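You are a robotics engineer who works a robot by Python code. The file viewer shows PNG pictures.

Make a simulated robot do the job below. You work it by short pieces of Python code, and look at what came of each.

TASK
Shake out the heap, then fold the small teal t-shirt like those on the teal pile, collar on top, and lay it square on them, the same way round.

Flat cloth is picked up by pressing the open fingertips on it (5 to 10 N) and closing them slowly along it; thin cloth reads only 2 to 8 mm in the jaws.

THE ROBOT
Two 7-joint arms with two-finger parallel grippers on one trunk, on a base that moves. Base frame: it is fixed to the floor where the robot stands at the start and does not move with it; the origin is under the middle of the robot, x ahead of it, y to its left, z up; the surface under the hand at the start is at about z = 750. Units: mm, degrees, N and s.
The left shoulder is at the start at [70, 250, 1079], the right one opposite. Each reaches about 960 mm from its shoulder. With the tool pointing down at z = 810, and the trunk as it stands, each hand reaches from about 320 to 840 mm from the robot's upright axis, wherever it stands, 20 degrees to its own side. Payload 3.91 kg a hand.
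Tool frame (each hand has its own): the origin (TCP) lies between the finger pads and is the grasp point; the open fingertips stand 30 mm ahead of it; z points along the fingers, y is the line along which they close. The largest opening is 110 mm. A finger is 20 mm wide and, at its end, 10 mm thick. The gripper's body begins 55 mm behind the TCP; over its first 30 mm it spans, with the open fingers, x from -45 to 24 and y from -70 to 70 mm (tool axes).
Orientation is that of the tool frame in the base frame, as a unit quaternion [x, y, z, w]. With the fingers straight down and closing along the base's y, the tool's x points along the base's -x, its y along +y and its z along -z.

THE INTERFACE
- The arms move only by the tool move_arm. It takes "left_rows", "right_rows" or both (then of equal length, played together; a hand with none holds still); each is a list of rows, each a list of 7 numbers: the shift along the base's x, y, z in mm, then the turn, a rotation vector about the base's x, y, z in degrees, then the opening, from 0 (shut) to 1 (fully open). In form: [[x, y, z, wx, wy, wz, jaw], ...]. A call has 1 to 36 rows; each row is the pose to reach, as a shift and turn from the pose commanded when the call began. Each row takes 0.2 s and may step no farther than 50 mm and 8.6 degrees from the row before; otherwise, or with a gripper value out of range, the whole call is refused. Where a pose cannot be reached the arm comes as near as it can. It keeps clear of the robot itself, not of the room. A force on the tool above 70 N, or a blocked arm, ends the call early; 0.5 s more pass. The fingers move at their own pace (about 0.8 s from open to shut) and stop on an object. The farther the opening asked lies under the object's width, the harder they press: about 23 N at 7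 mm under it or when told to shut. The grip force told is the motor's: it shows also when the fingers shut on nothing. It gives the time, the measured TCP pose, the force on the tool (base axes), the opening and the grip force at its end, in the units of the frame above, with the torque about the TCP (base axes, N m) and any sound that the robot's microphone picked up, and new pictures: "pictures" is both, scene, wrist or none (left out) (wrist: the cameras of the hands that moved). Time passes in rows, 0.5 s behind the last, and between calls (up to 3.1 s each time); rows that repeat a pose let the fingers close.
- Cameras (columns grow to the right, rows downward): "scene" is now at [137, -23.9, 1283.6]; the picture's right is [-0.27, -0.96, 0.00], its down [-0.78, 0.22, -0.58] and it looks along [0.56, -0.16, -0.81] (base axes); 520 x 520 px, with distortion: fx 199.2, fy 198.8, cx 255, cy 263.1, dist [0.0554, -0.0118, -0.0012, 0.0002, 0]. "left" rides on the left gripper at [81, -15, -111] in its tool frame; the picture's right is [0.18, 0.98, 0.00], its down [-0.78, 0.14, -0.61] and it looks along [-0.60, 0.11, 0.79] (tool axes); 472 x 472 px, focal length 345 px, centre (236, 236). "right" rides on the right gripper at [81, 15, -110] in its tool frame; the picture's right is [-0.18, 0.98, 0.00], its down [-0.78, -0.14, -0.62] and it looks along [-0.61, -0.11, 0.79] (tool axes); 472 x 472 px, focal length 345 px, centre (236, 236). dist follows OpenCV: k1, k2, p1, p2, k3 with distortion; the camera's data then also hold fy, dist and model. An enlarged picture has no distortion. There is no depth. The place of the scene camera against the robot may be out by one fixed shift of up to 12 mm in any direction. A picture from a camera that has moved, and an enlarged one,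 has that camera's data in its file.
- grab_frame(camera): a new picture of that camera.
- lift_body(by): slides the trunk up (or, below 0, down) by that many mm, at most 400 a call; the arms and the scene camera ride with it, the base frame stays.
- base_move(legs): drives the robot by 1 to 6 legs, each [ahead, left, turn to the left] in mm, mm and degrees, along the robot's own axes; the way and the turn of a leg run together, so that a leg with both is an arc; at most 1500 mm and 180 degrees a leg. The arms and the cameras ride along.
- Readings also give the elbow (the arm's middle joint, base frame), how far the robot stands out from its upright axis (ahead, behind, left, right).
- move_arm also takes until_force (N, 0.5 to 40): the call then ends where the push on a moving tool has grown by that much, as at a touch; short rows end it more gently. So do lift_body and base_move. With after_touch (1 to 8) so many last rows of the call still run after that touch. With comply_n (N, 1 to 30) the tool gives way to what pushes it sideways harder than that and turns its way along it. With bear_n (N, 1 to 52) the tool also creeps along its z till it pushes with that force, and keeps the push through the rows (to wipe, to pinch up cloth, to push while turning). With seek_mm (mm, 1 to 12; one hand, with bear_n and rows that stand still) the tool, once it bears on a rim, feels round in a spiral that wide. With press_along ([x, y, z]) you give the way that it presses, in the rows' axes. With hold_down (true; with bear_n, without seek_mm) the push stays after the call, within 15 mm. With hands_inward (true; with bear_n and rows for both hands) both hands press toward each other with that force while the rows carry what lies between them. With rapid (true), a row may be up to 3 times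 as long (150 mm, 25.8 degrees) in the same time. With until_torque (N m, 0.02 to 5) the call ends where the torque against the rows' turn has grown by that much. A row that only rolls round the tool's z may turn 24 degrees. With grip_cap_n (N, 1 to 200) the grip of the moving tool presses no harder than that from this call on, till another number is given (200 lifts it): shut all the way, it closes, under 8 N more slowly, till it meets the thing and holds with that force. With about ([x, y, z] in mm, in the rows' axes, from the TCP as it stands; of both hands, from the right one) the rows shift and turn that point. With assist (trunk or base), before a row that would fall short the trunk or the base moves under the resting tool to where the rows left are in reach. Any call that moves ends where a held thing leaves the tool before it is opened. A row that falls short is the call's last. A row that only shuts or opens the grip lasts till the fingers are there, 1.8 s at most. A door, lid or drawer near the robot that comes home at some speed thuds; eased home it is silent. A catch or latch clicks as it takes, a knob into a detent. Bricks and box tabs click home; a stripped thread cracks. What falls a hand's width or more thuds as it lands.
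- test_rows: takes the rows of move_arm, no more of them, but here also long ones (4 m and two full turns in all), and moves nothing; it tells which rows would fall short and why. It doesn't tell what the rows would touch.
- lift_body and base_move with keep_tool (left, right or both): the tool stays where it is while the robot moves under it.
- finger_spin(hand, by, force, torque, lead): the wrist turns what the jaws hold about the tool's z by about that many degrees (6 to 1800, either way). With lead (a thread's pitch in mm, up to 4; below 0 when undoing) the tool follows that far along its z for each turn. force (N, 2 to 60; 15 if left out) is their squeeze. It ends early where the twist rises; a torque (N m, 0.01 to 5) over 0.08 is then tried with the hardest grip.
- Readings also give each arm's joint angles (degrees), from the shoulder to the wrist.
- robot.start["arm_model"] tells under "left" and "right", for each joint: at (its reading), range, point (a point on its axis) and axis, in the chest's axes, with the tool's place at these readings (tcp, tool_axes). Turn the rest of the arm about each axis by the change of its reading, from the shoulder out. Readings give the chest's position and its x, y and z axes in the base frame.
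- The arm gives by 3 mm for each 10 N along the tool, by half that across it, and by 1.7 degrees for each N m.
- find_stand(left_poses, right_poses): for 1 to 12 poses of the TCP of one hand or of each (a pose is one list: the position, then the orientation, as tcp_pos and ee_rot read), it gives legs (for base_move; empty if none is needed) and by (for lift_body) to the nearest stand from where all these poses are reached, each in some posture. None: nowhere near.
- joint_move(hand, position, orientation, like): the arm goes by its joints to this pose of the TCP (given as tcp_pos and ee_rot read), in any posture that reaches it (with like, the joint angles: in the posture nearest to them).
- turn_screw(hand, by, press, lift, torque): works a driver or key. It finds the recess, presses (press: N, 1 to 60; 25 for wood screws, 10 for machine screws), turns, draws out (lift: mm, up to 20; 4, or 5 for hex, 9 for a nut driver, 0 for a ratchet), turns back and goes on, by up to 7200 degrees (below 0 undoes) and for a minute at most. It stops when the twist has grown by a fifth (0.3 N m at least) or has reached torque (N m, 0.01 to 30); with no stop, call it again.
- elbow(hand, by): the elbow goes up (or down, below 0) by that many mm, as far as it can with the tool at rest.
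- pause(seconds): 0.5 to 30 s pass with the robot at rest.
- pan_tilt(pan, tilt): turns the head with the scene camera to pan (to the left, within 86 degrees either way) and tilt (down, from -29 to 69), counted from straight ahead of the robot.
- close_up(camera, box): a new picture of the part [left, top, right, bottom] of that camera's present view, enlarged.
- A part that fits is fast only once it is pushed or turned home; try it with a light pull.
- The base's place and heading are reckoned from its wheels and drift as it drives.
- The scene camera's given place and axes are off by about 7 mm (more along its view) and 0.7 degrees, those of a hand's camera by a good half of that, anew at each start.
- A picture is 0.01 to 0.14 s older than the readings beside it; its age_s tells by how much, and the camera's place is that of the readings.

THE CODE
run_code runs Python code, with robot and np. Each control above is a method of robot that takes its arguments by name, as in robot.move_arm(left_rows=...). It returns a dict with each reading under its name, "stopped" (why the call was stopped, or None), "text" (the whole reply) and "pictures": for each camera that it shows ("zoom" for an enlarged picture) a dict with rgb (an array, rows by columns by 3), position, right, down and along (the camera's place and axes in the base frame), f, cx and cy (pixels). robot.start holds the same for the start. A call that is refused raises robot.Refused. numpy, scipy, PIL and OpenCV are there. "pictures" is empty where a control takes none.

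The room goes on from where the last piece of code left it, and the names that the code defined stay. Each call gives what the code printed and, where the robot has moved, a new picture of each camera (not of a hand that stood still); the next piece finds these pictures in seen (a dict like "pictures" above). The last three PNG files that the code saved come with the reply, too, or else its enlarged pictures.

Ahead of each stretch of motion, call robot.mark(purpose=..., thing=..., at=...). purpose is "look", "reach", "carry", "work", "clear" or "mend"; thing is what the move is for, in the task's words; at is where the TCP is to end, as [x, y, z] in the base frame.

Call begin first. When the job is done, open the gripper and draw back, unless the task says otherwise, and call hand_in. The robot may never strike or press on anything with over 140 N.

Request:
begin()

```text
The code runs in /workdir/runs/start0.
time: 0.0
left_tcp_pos: [647.1, 83.9, 1106.7]
left_ee_rot: [0.002, 1.0, 0.0, 0.0]
left_force: [0.0, 0.0, 0.0]
left_ft_torque: [0.0, 0.0, 0.0]
left_width: 110.0
left_finger_force: 0.2
left_joint angles: [116.4, 20.5, -98.8, 75.2, 113.5, -97.0, 54.0]
left_elbow: [413.1, 371.0, 1246.1]
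right_tcp_pos: [548.3, -339.5, 1110.6]
right_ee_rot: [-0.001, 1.0, 0.0, 0.003]
right_force: [0.0, 0.0, 0.0]
right_ft_torque: [0.0, 0.0, 0.0]
right_width: 110.0
right_finger_force: 0.0
right_joint angles: [133.9, 54.4, -115.2, 99.3, 115.4, -97.3, 40.9]
right_elbow: [254.2, -564.9, 1245.0]
trunk travel left (down, up): [-514.0, 426.0]
robot x, y, heading: [-0.0, -0.4, 0.1]
stands out: [700.0, 290.0, 450.0, 650.0]
chest position: [4.4, -1.2, 1078.7]
chest axes: [[1.0, 0.0, -0.004], [0.0, 1.0, 0.001], [0.004, -0.001, 1.0]]
head pan, tilt: [-15.5, 54.1]
at 0 s; pictures: scene, right, left
```

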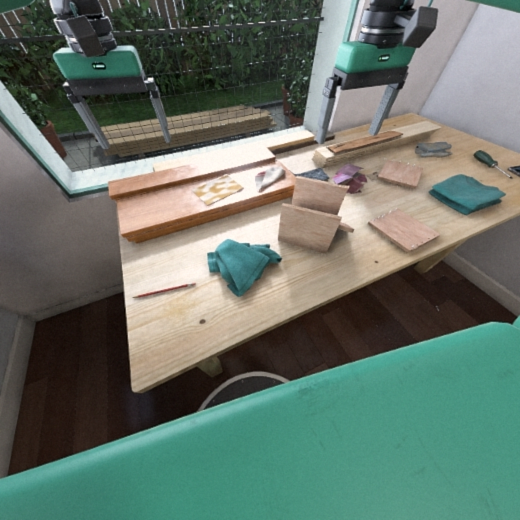

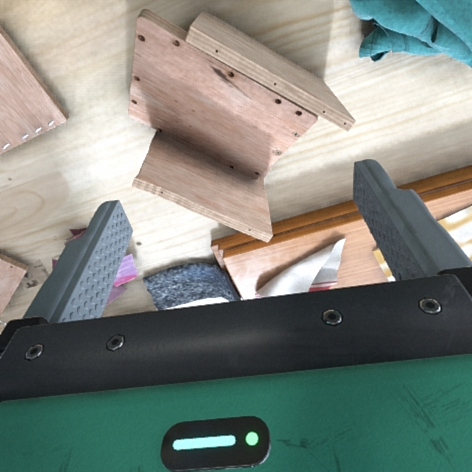

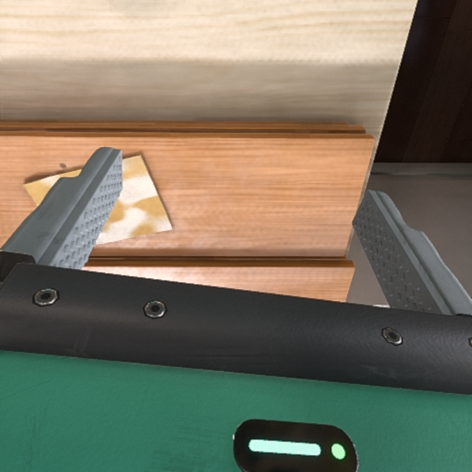

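```python
from PIL import Image
import cv2, json
print(robot.start.keys())
for k,v in robot.start['pictures'].items():
    print(k,{a:(b if a!='rgb' else b.shape) for a,b in v.items()})
print(robot.start['arm_model'])
z1=robot.close_up(camera='scene',box=[180,210,310,320])
z2=robot.close_up(camera='scene',box=[410,150,520,240])
z3=robot.close_up(camera='scene',box=[90,130,370,410])
print({a:(b if a!='rgb' else b.shape) for a,b in z1['pictures']['zoom'].items()})
```

```text
dict_keys(['stopped', 'text', 'time', 'left_tcp_pos', 'left_ee_rot', 'left_force', 'left_ft_torque', 'left_width', 'left_finger_force', 'left_joint angles', 'left_elbow', 'right_tcp_pos', 'right_ee_rot', 'right_force', 'right_ft_torque', 'right_width', 'right_finger_force', 'right_joint angles', 'right_elbow', 'trunk travel left (down, up)', 'robot x, y, heading', 'stands out', 'chest position', 'chest axes', 'head pan, tilt', 'pictures', 'arm_model'])
scene {'position': array([ 137. ,  -23.9, 1283.6]), 'right': array([-2.673e-01, -9.636e-01,  1.000e-04]), 'down': array([-0.7826,  0.217 , -0.5835]), 'along': array([ 0.5622, -0.1561, -0.8121]), 'f': 199.2, 'cx': 255.0, 'cy': 263.1, 'fy': 198.8, 'dist': array([ 0.0554, -0.0118, -0.0012,  0.0002,  0.    ]), 'model': 'radial', 'age_s': 0.022, 'rgb': (520, 520, 3)}
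right {'position': array([ 467. , -325.3, 1220.3]), 'right': array([1.775e-01, 9.841e-01, 7.000e-04]), 'down': array([ 0.771 , -0.1395,  0.6213]), 'along': array([ 0.6115, -0.1098, -0.7835]), 'f': 344.6, 'cx': 236.0, 'cy': 236.0, 'age_s': 0.017, 'rgb': (472, 472, 3)}
left {'position': array([ 566.2,   69.7, 1217.3]), 'right': array([-1.732e-01,  9.849e-01, -5.000e-04]), 'down': array([0.7767, 0.137 , 0.6149]), 'along': array([ 0.6056,  0.1061, -0.7886]), 'f': 344.6, 'cx': 236.0, 'cy': 236.0, 'age_s': 0.04, 'rgb': (472, 472, 3)}
{'left': {'at': [116.4, 20.49, -98.76, 75.16, 113.51, -96.98, 54.0], 'range': [[-66.0, 170.0], [-23.0, 147.0], [-147.0, 147.0], [2.0, 144.0], [-164.0, 164.0], [-115.0, 115.0], [-172.0, 172.0]], 'point': [[65.7, 175.5, 0.4], [65.7, 251.1, 0.4], [166.1, 293.1, 50.7], [408.2, 372.7, 168.6], [491.0, 288.9, 191.6], [636.7, 86.3, 223.4], [637.1, 86.2, 168.4]], 'axis': [[0.0, -1.0, 0.001], [-0.4482, 0.0009, 0.8939], [-0.8374, -0.3504, -0.4196], [0.3954, 0.1417, -0.9075], [-0.5793, 0.8052, -0.1266], [-0.8113, -0.5845, -0.0052], [-0.0072, 0.0011, 1.0]], 'slides': [False, False, False, False, False, False, False], 'tcp': [638.1, 86.1, 33.4], 'tool_axes': [[-1.0, 0.004, -0.0072], [0.004, 1.0, -0.0011], [0.0072, -0.0011, -1.0]]}, 'right': {'at': [133.94, 54.4, -115.25, 99.28, 115.37, -97.3, 40.91], 'range': [[-66.0, 170.0], [-23.0, 147.0], [-147.0, 147.0], [2.0, 144.0], [-164.0, 164.0], [-115.0, 115.0], [-172.0, 172.0]], 'point': [[65.7, -173.3, 0.8], [65.7, -248.9, 0.8], [115.8, -346.5, 49.6], [249.2, -563.5, 167.5], [348.5, -500.8, 192.5], [536.3, -337.0, 227.1], [537.1, -337.1, 172.1]], 'axis': [[0.0, -1.0, 0.001], [0.6967, -0.0007, -0.7173], [0.4176, -0.8127, 0.4064], [-0.3814, 0.2492, 0.8902], [0.7466, 0.6509, 0.1376], [0.656, -0.7547, 0.011], [0.0152, -0.0013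, -0.9999]], 'slides': [False, False, False, False, False, False, False], 'tcp': [539.2, -337.3, 37.1], 'tool_axes': [[-0.9999, -0.0016, -0.0152], [-0.0016, 1.0, -0.0014], [0.0152, -0.0013, -0.9999]]}}
{'position': array([ 137. ,  -23.9, 1283.6]), 'right': array([-2.673e-01, -9.636e-01,  1.000e-04]), 'down': array([-0.7826,  0.217 , -0.5835]), 'along': array([ 0.5622, -0.1561, -0.8121]), 'f': 801.7, 'cx': 299.5, 'cy': 252.2, 'age_s': 0.023, 'rgb': (520, 520, 3)}
at 4 s; pictures: 002_zoom.png, 003_zoom.png, 004_zoom.png
```

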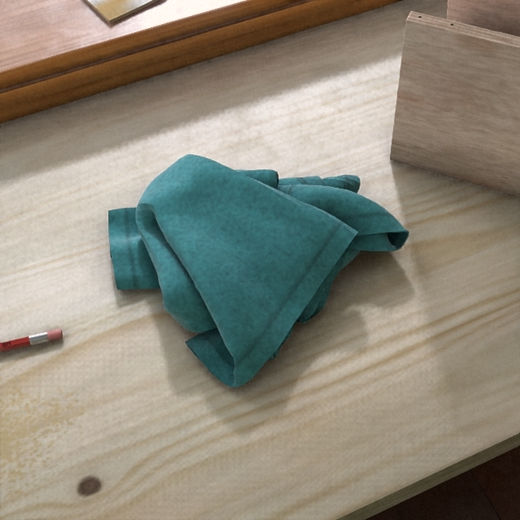

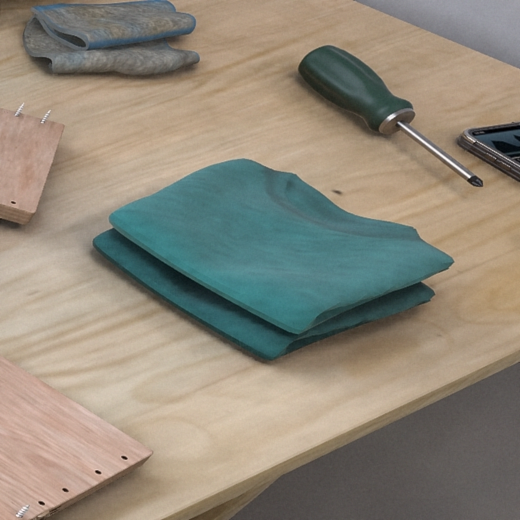

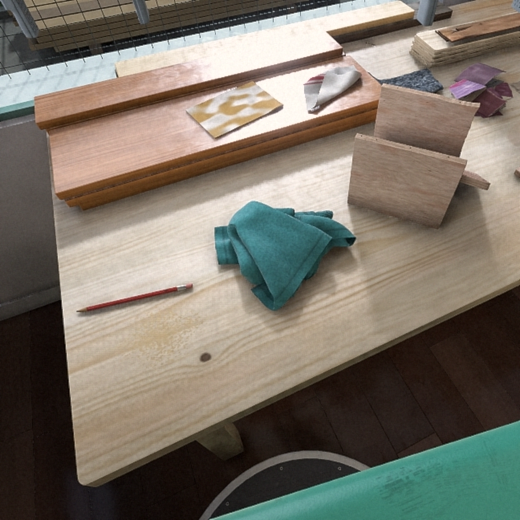

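```python
from scipy.spatial.transform import Rotation as Rot
def KD(c):
    K=np.array([[c['f'],0,c['cx']],[0,c.get('fy',c['f']),c['cy']],[0,0,1.]])
    return K,np.array(c.get('dist',np.zeros(5)),float)
def RM(c): return np.array([c['right'],c['down'],c['along']],float)
def proj(c,P):
    P=np.atleast_2d(np.array(P,float)); q=(P-c['position'])@RM(c).T
    K,D=KD(c); x=q[:,0]/q[:,2]; y=q[:,1]/q[:,2]; r2=x*x+y*y
    rad=1+D[0]*r2+D[1]*r2**2+D[4]*r2**3
    xd=x*rad+2*D[2]*x*y+D[3]*(r2+2*x*x); yd=y*rad+D[2]*(r2+2*y*y)+2*D[3]*x*y
    uv=np.c_[K[0,0]*xd+K[0,2],K[1,1]*yd+K[1,2]]
    uv[(q[:,2]<=0)|(r2>4.5)]=-1e4
    return uv
def ray(c,uv):
    K,D=KD(c); p=cv2.undistortPoints(np.array(uv,float).reshape(-1,1,2),K,D).reshape(-1,2)
    d=np.c_[p,np.ones(len(p))]@RM(c); return d/np.linalg.norm(d,axis=1)[:,None]
def onz(c,uv,z=750):
    d=ray(c,uv); t=(z-c['position'][2])/d[:,2]; return c['position']+d*t[:,None]
def tri(obs):
    A=np.zeros((3,3));b=np.zeros(3)
    for c,uv in obs:
        d=ray(c,uv)[0];M=np.eye(3)-np.outer(d,d);A+=M;b+=M@c['position']
    p=np.linalg.solve(A,b)
    res=[np.linalg.norm(np.cross(p-c['position'],ray(c,uv)[0])) for c,uv in obs]
    return p,res
def topdown(c,xr,yr,z=750,s=1.0,name=None,grid=50):
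    # picture: up = +x, left = +y
    H=int((xr[1]-xr[0])*s);W=int((yr[1]-yr[0])*s)
    X,Y=np.meshgrid(xr[1]-(np.arange(H)+.5)/s,yr[1]-(np.arange(W)+.5)/s,indexing='ij')
    uv=proj(c,np.c_[X.ravel(),Y.ravel(),np.full(X.size,z)]).astype(np.float32)
    im=cv2.remap(c['rgb'],uv[:,0].reshape(H,W),uv[:,1].reshape(H,W),cv2.INTER_CUBIC)
    im=np.ascontiguousarray(im)
    if grid:
        ov=im.copy()
        for x in range(int(np.ceil(xr[0]/grid)*grid),int(xr[1])+1,grid):
            r=int((xr[1]-x)*s);cv2.line(ov,(0,r),(W,r),(255,255,0),1)
        for y in range(int(np.ceil(yr[0]/grid)*grid),int(yr[1])+1,grid):
            q=int((yr[1]-y)*s);cv2.line(ov,(q,0),(q,H),(255,255,0),1)
        im=cv2.addWeighted(im,.75,ov,.25,0)
        for x in range(int(np.ceil(xr[0]/grid)*grid),int(xr[1])+1,grid):
            r=int((xr[1]-x)*s);cv2.putText(im,str(x),(2,r-2),0,.4,(255,0,0),1)
        for y in range(int(np.ceil(yr[0]/grid)*grid),int(yr[1])+1,grid):
            q=int((yr[1]-y)*s);cv2.putText(im,str(y),(q+1,12),0,.4,(255,0,0),1)
    if name: Image.fromarray(im).save(name)
    return im
S0=robot.start['pictures']['scene']
topdown(S0,(200,1100),(-1400,400),s=0.8,name='top.png',grid=100)
Z1=z1['pictures']['zoom'];Z2=z2['pictures']['zoom'];Z3=z3['pictures']['zoom']
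topdown(Z3,(200,800),(-400,300),s=1.4,name='top3.png')
topdown(Z2,(300,700),(-1200,-650),z=775,s=1.8,name='top2.png')
```

```text
at 4 s; pictures: top.png, top3.png, top2.png
```

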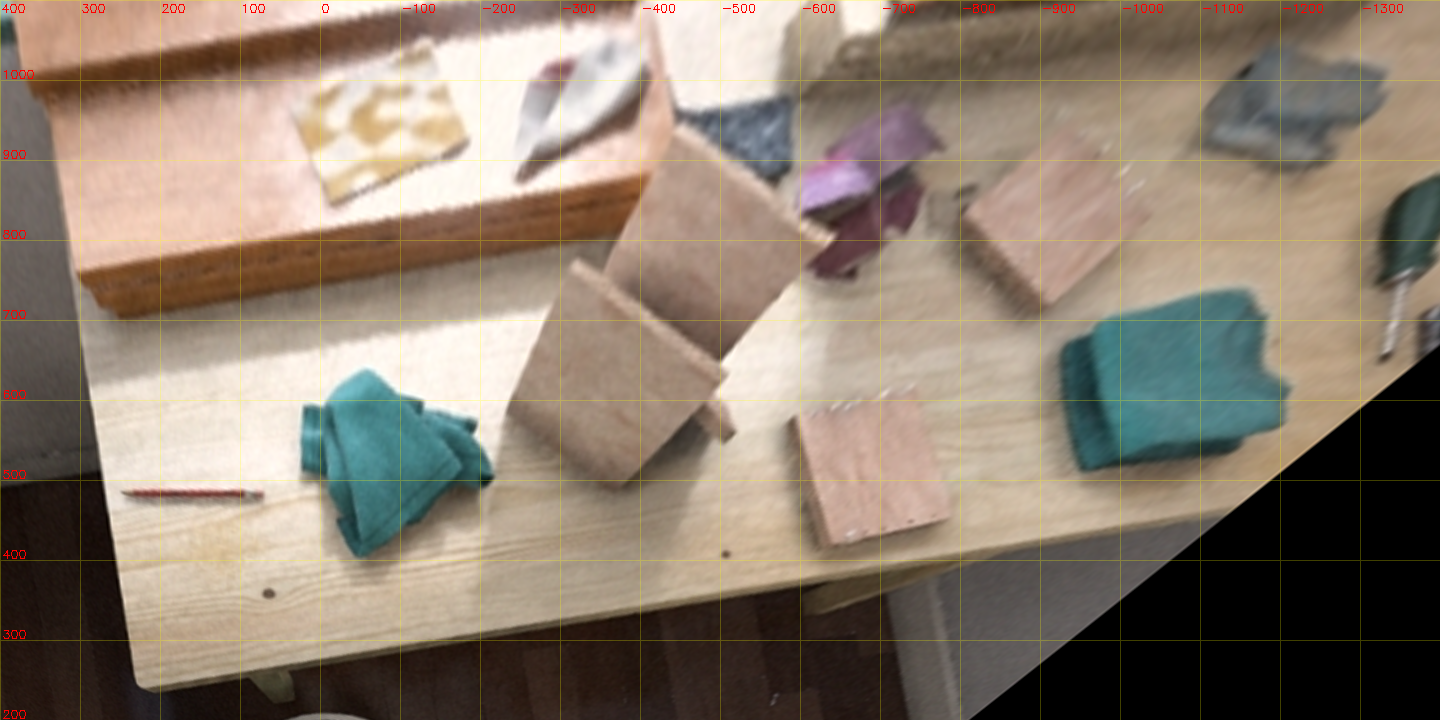

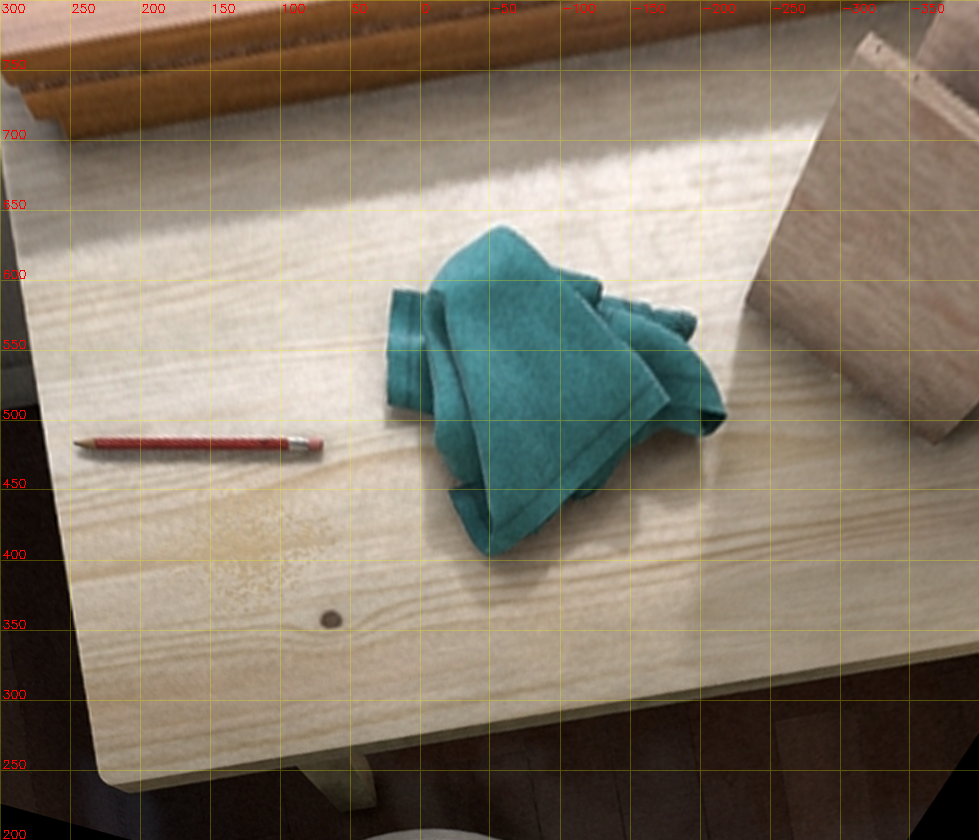

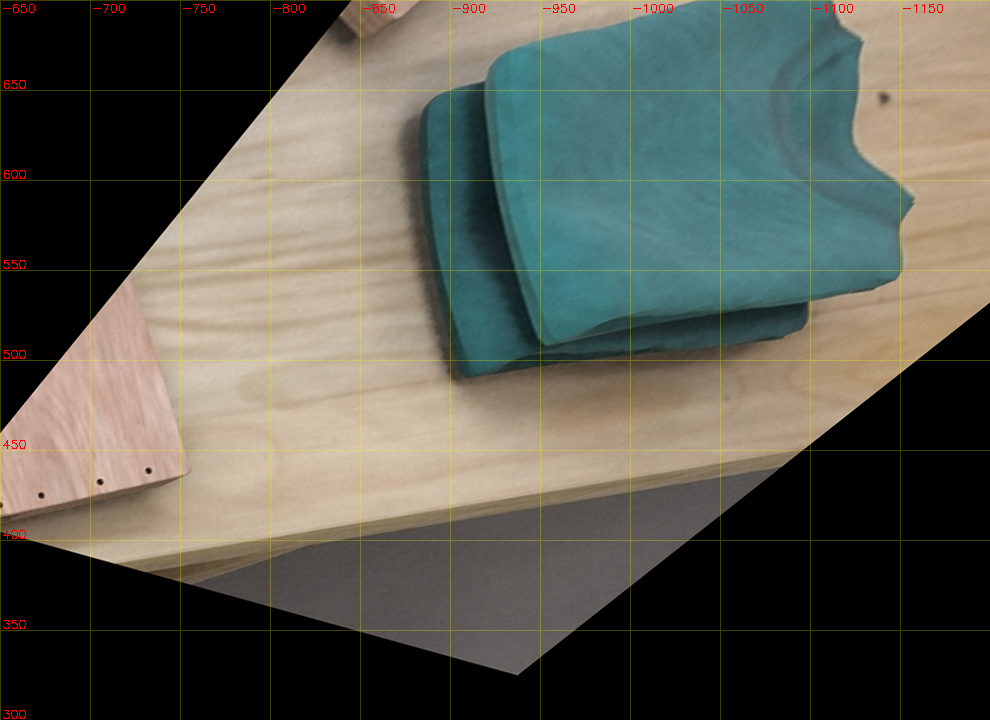

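```python
def zoom(cam,box,name=None,up=2):
    z=robot.close_up(camera=cam,box=[int(b) for b in box])['pictures']['zoom']
    if name: Image.fromarray(z['rgb']).resize((z['rgb'].shape[1]*up,z['rgb'].shape[0]*up),Image.LANCZOS).save(name)
    return z
Za=zoom('scene',[424,160,510,230],'a.png')
Zb=zoom('scene',[200,225,290,305],'b.png')
```

```text
at 9 s; pictures: a.png, b.png
```

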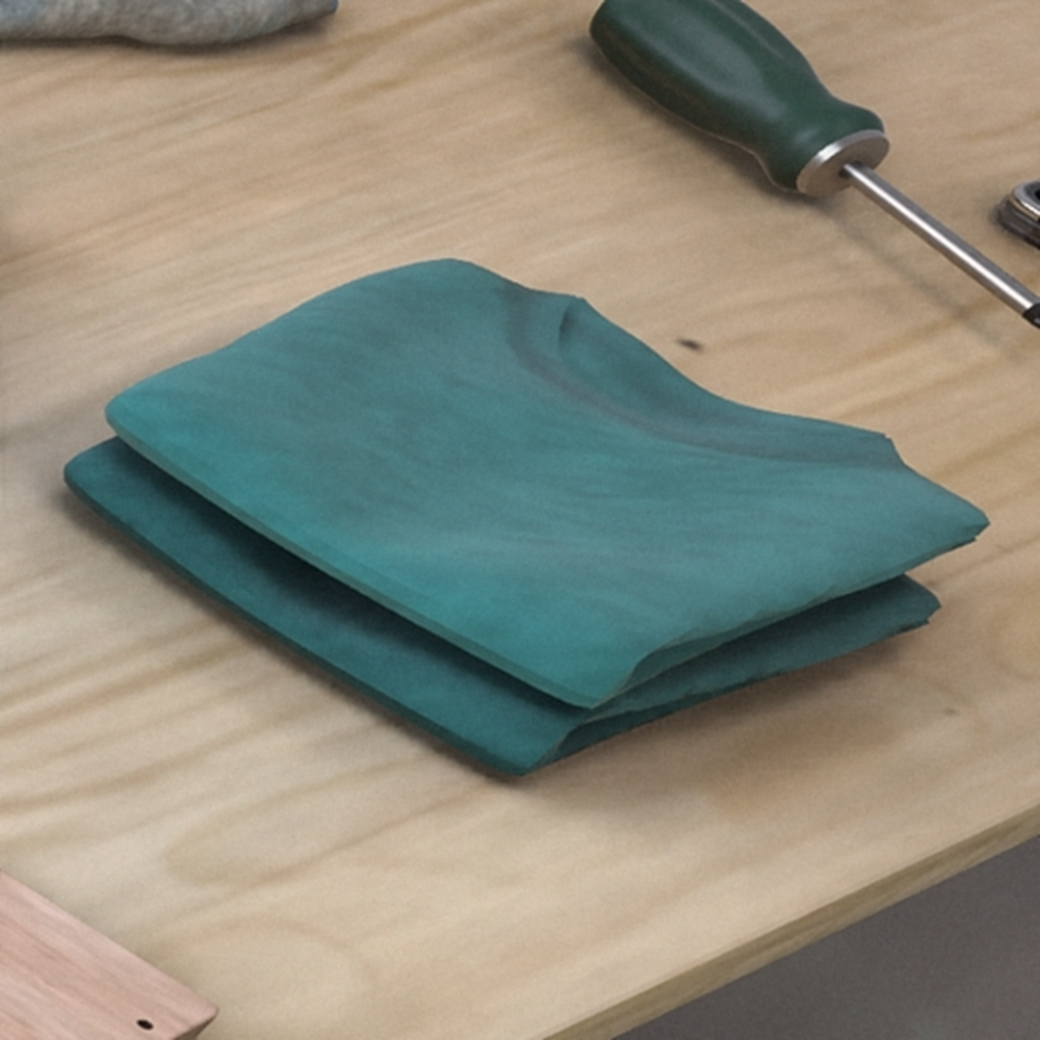

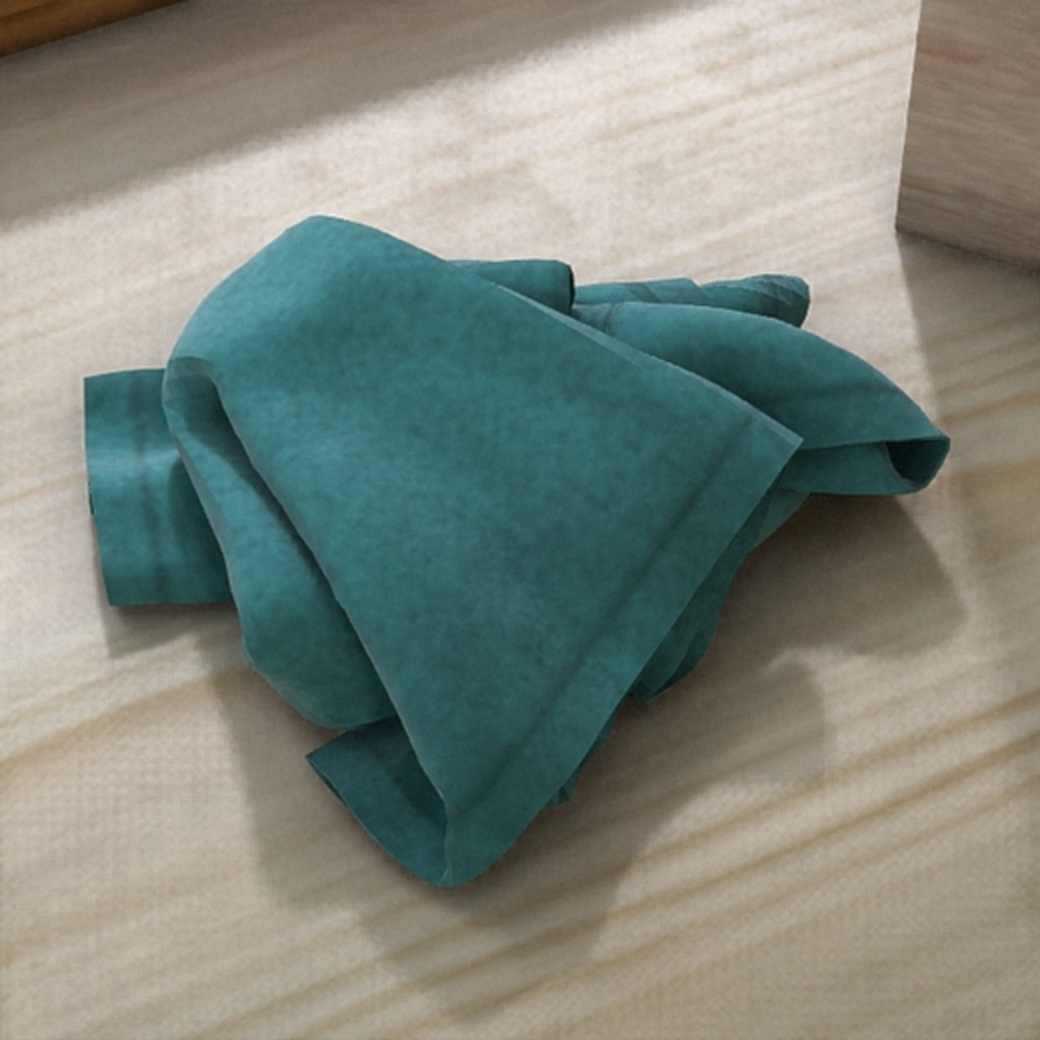

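```python
R0=robot.start['pictures']['right'];L0=robot.start['pictures']['left']
Zr=zoom('right',[340,0,472,132],'a.png')
Zs=zoom('scene',[265,165,365,265],'b.png')
Zr2=zoom('right',[110,0,370,260],'c.png')
```

```text
at 14 s; pictures: a.png, b.png, c.png
```

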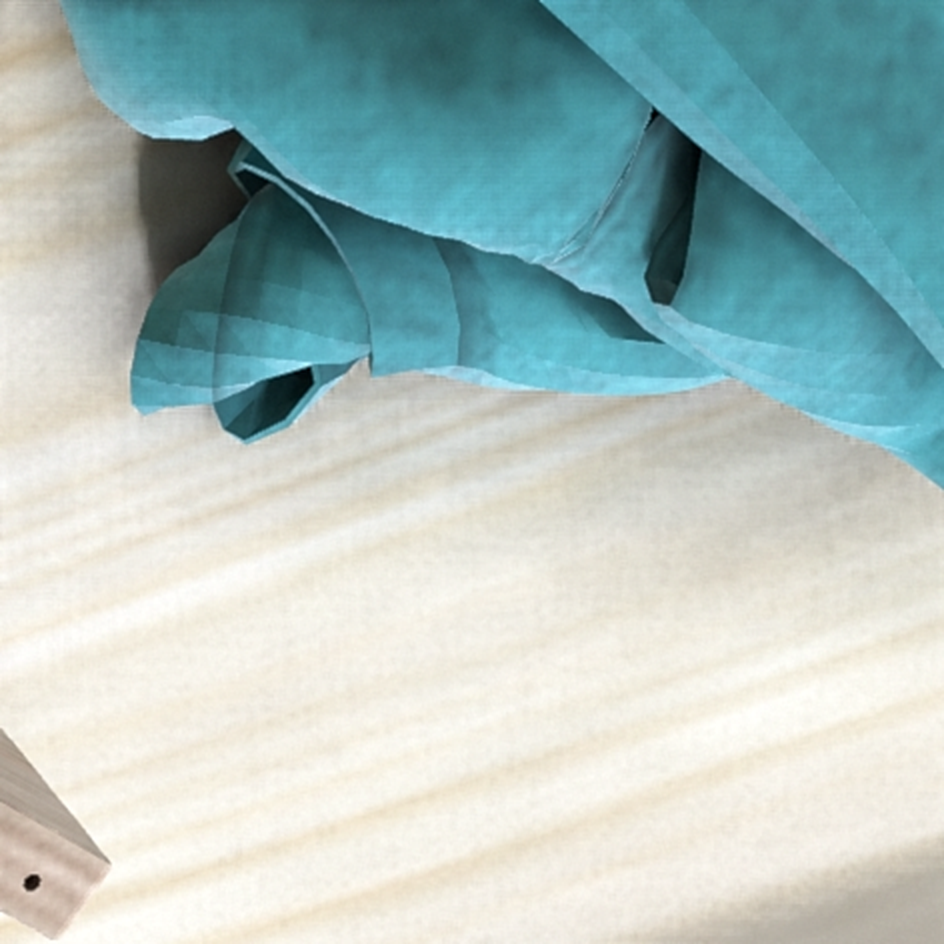

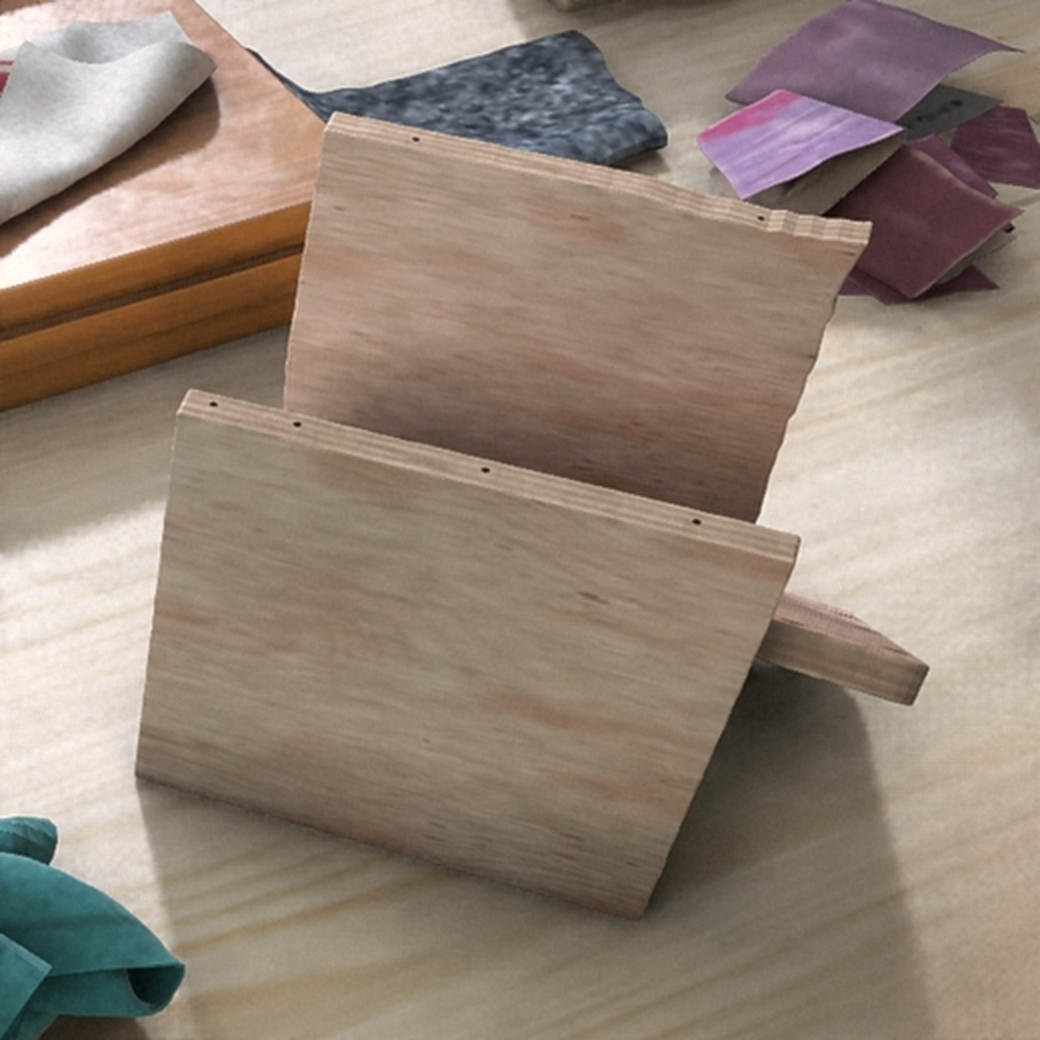

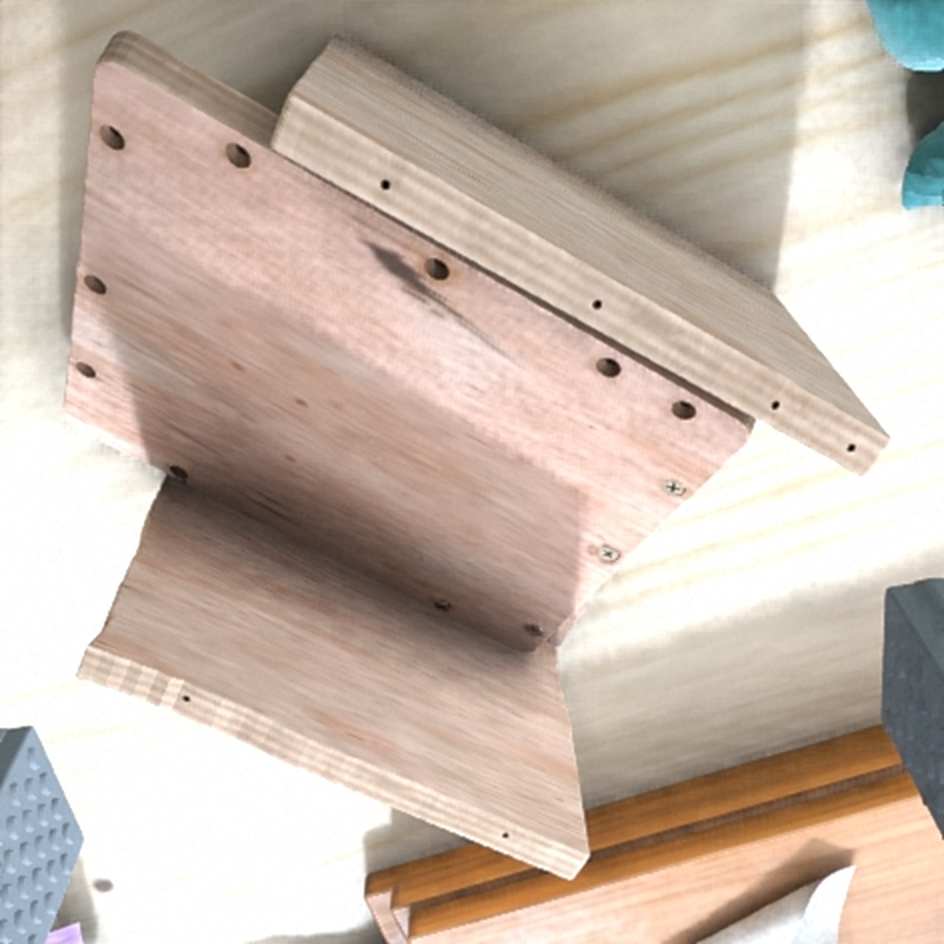

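```python
def h(uv,up=2): return ((np.array(uv,float)+.5)/up-.5)
np.set_printoptions(precision=1,suppress=True)
for n,a,b in [('hole1',(213,404),(851,447)),('hole2',(297,424),(775,405)),('hole3',(486,470),(597,304)),('hole4',(696,521),(385,184)),('farhole',(416,139),(506,834)),('farhole2',(761,218),(186,698)),('foot L',(136,775),(772,289)),('foot R',(642,918),(337,36))]:
    print(n,tri([(Zs,h(a)),(Zr2,h(b))]))
print('sleeve tip', tri([(Zb,h((948,440))),(Zr,h((150,135)))]))
print('neck', tri([(Zb,h((808,285))),(Zr,h((140,410)))]))
print(onz(Zb,[h((800,440))],800),onz(Zb,[h((310,755))],765))
```

```text
hole1 (array([ 602.4, -245.8,  890.8]), [np.float64(3.7104962237039585), np.float64(3.710496223704196)])
hole2 (array([ 587.3, -265.8,  891. ]), [np.float64(4.054669460233365), np.float64(4.054669460233169)])
hole3 (array([ 553.9, -309.1,  891.1]), [np.float64(4.7093959478095515), np.float64(4.709395947809708)])
hole4 (array([ 518.5, -355.7,  890.5]), [np.float64(5.161763843880108), np.float64(5.161763843880185)])
farhole (array([ 709.9, -356. ,  894.3]), [np.float64(4.695515787876356), np.float64(4.695515787876338)])
farhole2 (array([ 644.4, -445.6,  889.9]), [np.float64(5.632260728143252), np.float64(5.632260728143383)])
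foot L (array([ 603.3, -236.5,  732.6]), [np.float64(4.834705881067727), np.float64(4.834705881067864)])
foot R (array([ 498.1, -376.6,  731.5]), [np.float64(7.405009334868523), np.float64(7.405009334868633)])
sleeve tip (array([ 524.1, -207.3,  750.8]), [np.float64(23.82526942009398), np.float64(23.825269420094116)])
neck (array([ 579. , -195.5,  747.3]), [np.float64(7.568861396645718), np.float64(7.5688613966456115)])
[[ 478.3 -163.6  800. ]] [[440.2 -21.7 765. ]]
at 14 s; pictures: none, as the robot has not moved
```

```python
st=robot.start
def pose(r,hand): return np.array(r[hand+'_tcp_pos'],float),Rot.from_quat(r[hand+'_ee_rot'])
def tips(r,hand):
    p,R=pose(r,hand);w=r[hand+'_width']/2
    return np.array([p+R.apply([x,s*(w+d),30]) for s in(-1,1) for d in (0,10) for x in(-10,10)])
def overlay(c,P,name,up=2,col=(255,0,0)):
    im=np.array(Image.fromarray(c['rgb']).resize((c['rgb'].shape[1]*up,c['rgb'].shape[0]*up),Image.LANCZOS))
    for u in proj(c,P):
        u=(u+.5)*up-.5
        cv2.circle(im,(int(round(u[0])),int(round(u[1]))),3,col,-1)
    Image.fromarray(im).save(name)
Zl=zoom('scene',[85,85,185,185]);overlay(Zl,tips(st,'left'),'a.png')
Zrr=zoom('scene',[300,80,400,180]);overlay(Zrr,tips(st,'right'),'b.png')
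overlay(R0,tips(st,'right'),'c.png')
```

```text
at 19 s; pictures: a.png, b.png, c.png
```

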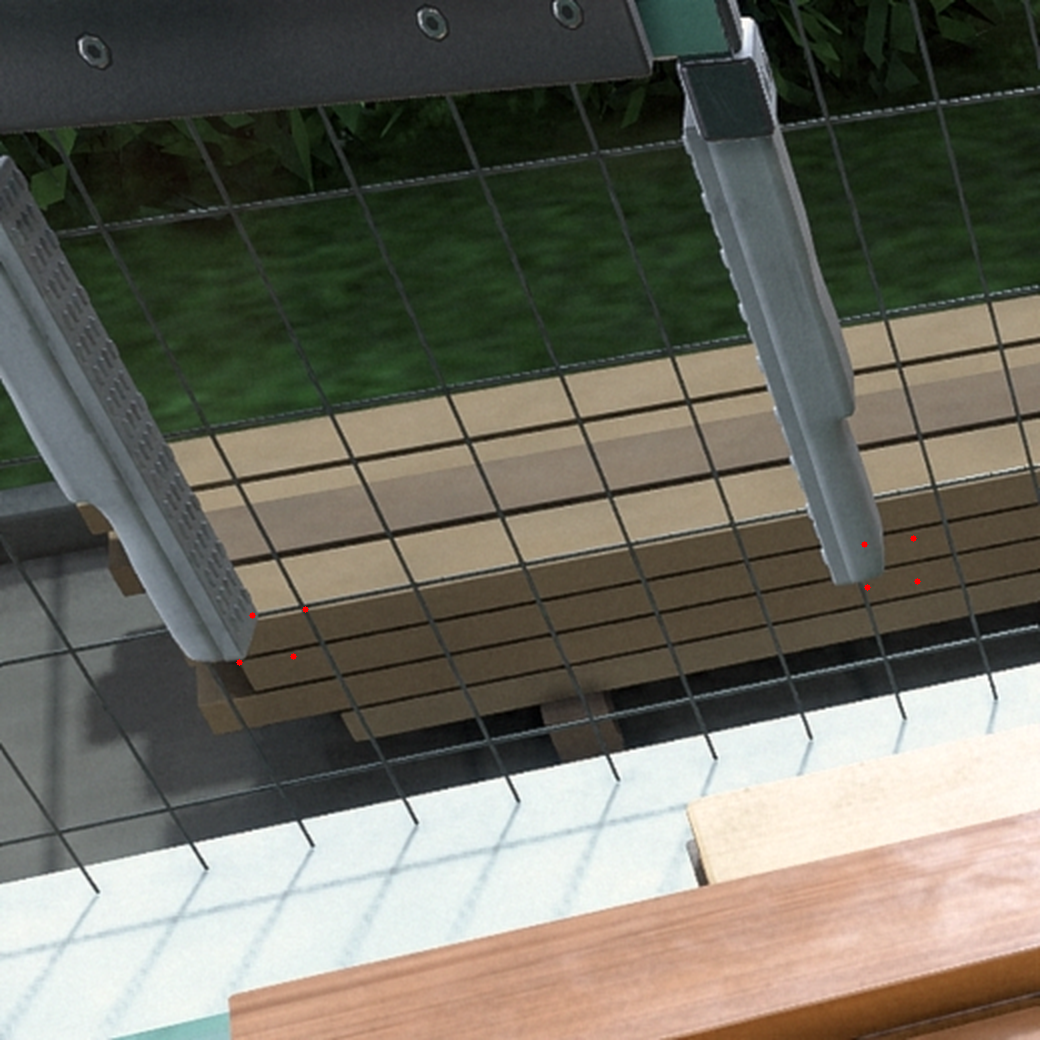

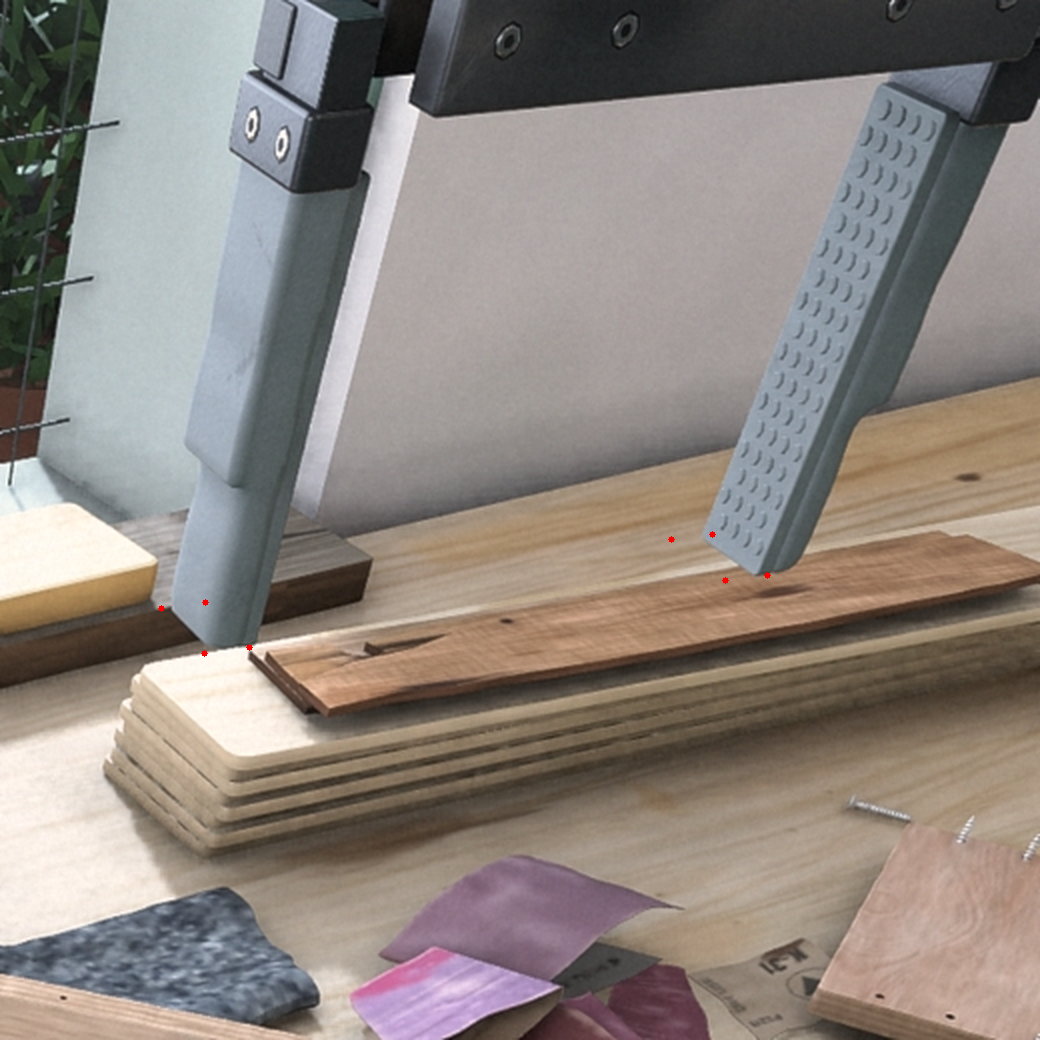

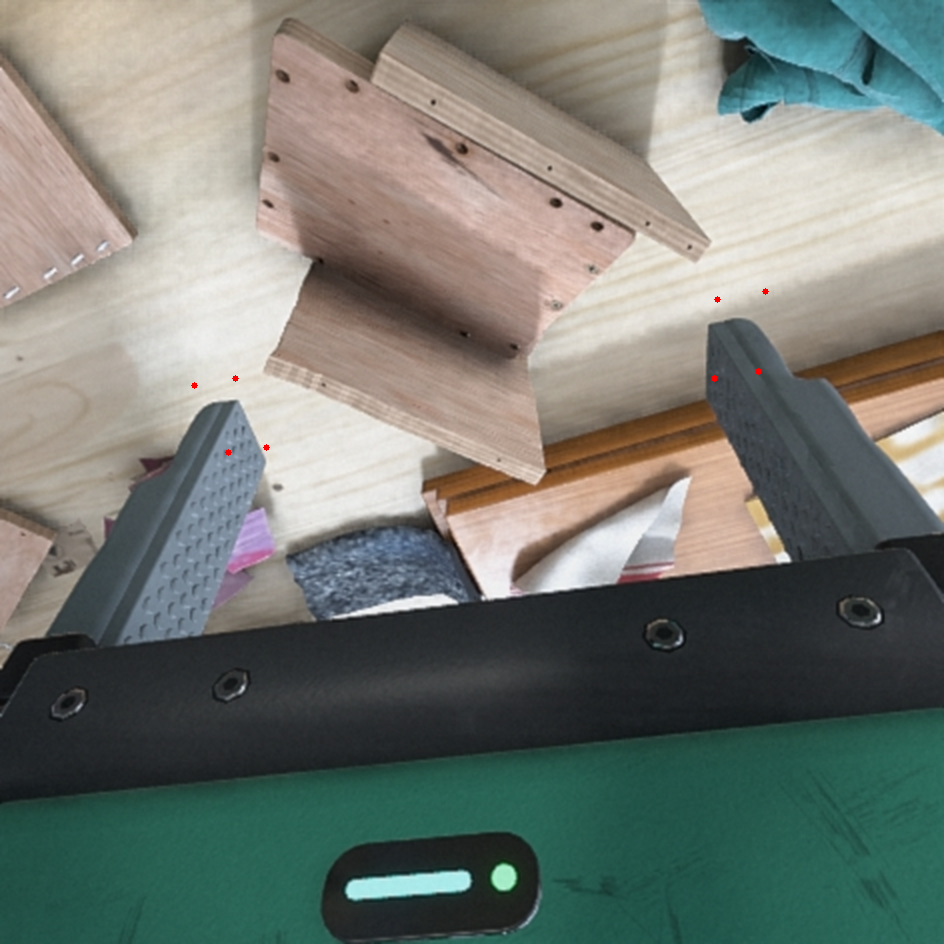

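```python
from scipy.optimize import least_squares
# camera corrections: shift (in own unzoomed axes) and small turn
CORR={k:np.zeros(6) for k in('scene','left','right')}
def fix(c,name,corr=None):
    v=(corr or CORR)[name]; M=RM(c); d=dict(c)
    d['position']=np.array(c['position'])+v[:3]@M
    M2=Rot.from_rotvec(np.radians(v[3:])).as_matrix()@M
    d['right'],d['down'],d['along']=M2
    return d
for n,z,full in [('scene',Zl,S0),('right',Zr,R0)]:
    print(n,np.abs(RM(z)-RM(full)).max())
ZL0=zoom('left',[0,100,236,336],'a.png');ZL1=zoom('left',[236,130,472,366],'b.png')
ZR0=zoom('right',[0,160,220,380],'c.png');ZR1=zoom('right',[252,130,472,350],'d.png')
a=np.hstack([np.array(Image.open(f)) for f in('a.png','b.png')]);Image.fromarray(a).save('a.png')
a=np.hstack([np.array(Image.open(f)) for f in('c.png','d.png')]);Image.fromarray(a).save('b.png')
Image.fromarray(L0['rgb']).resize((944,944)).save('c.png')
```

```text
scene 0.0
right 0.0009000000000000119
at 23 s; pictures: a.png, b.png, c.png
```

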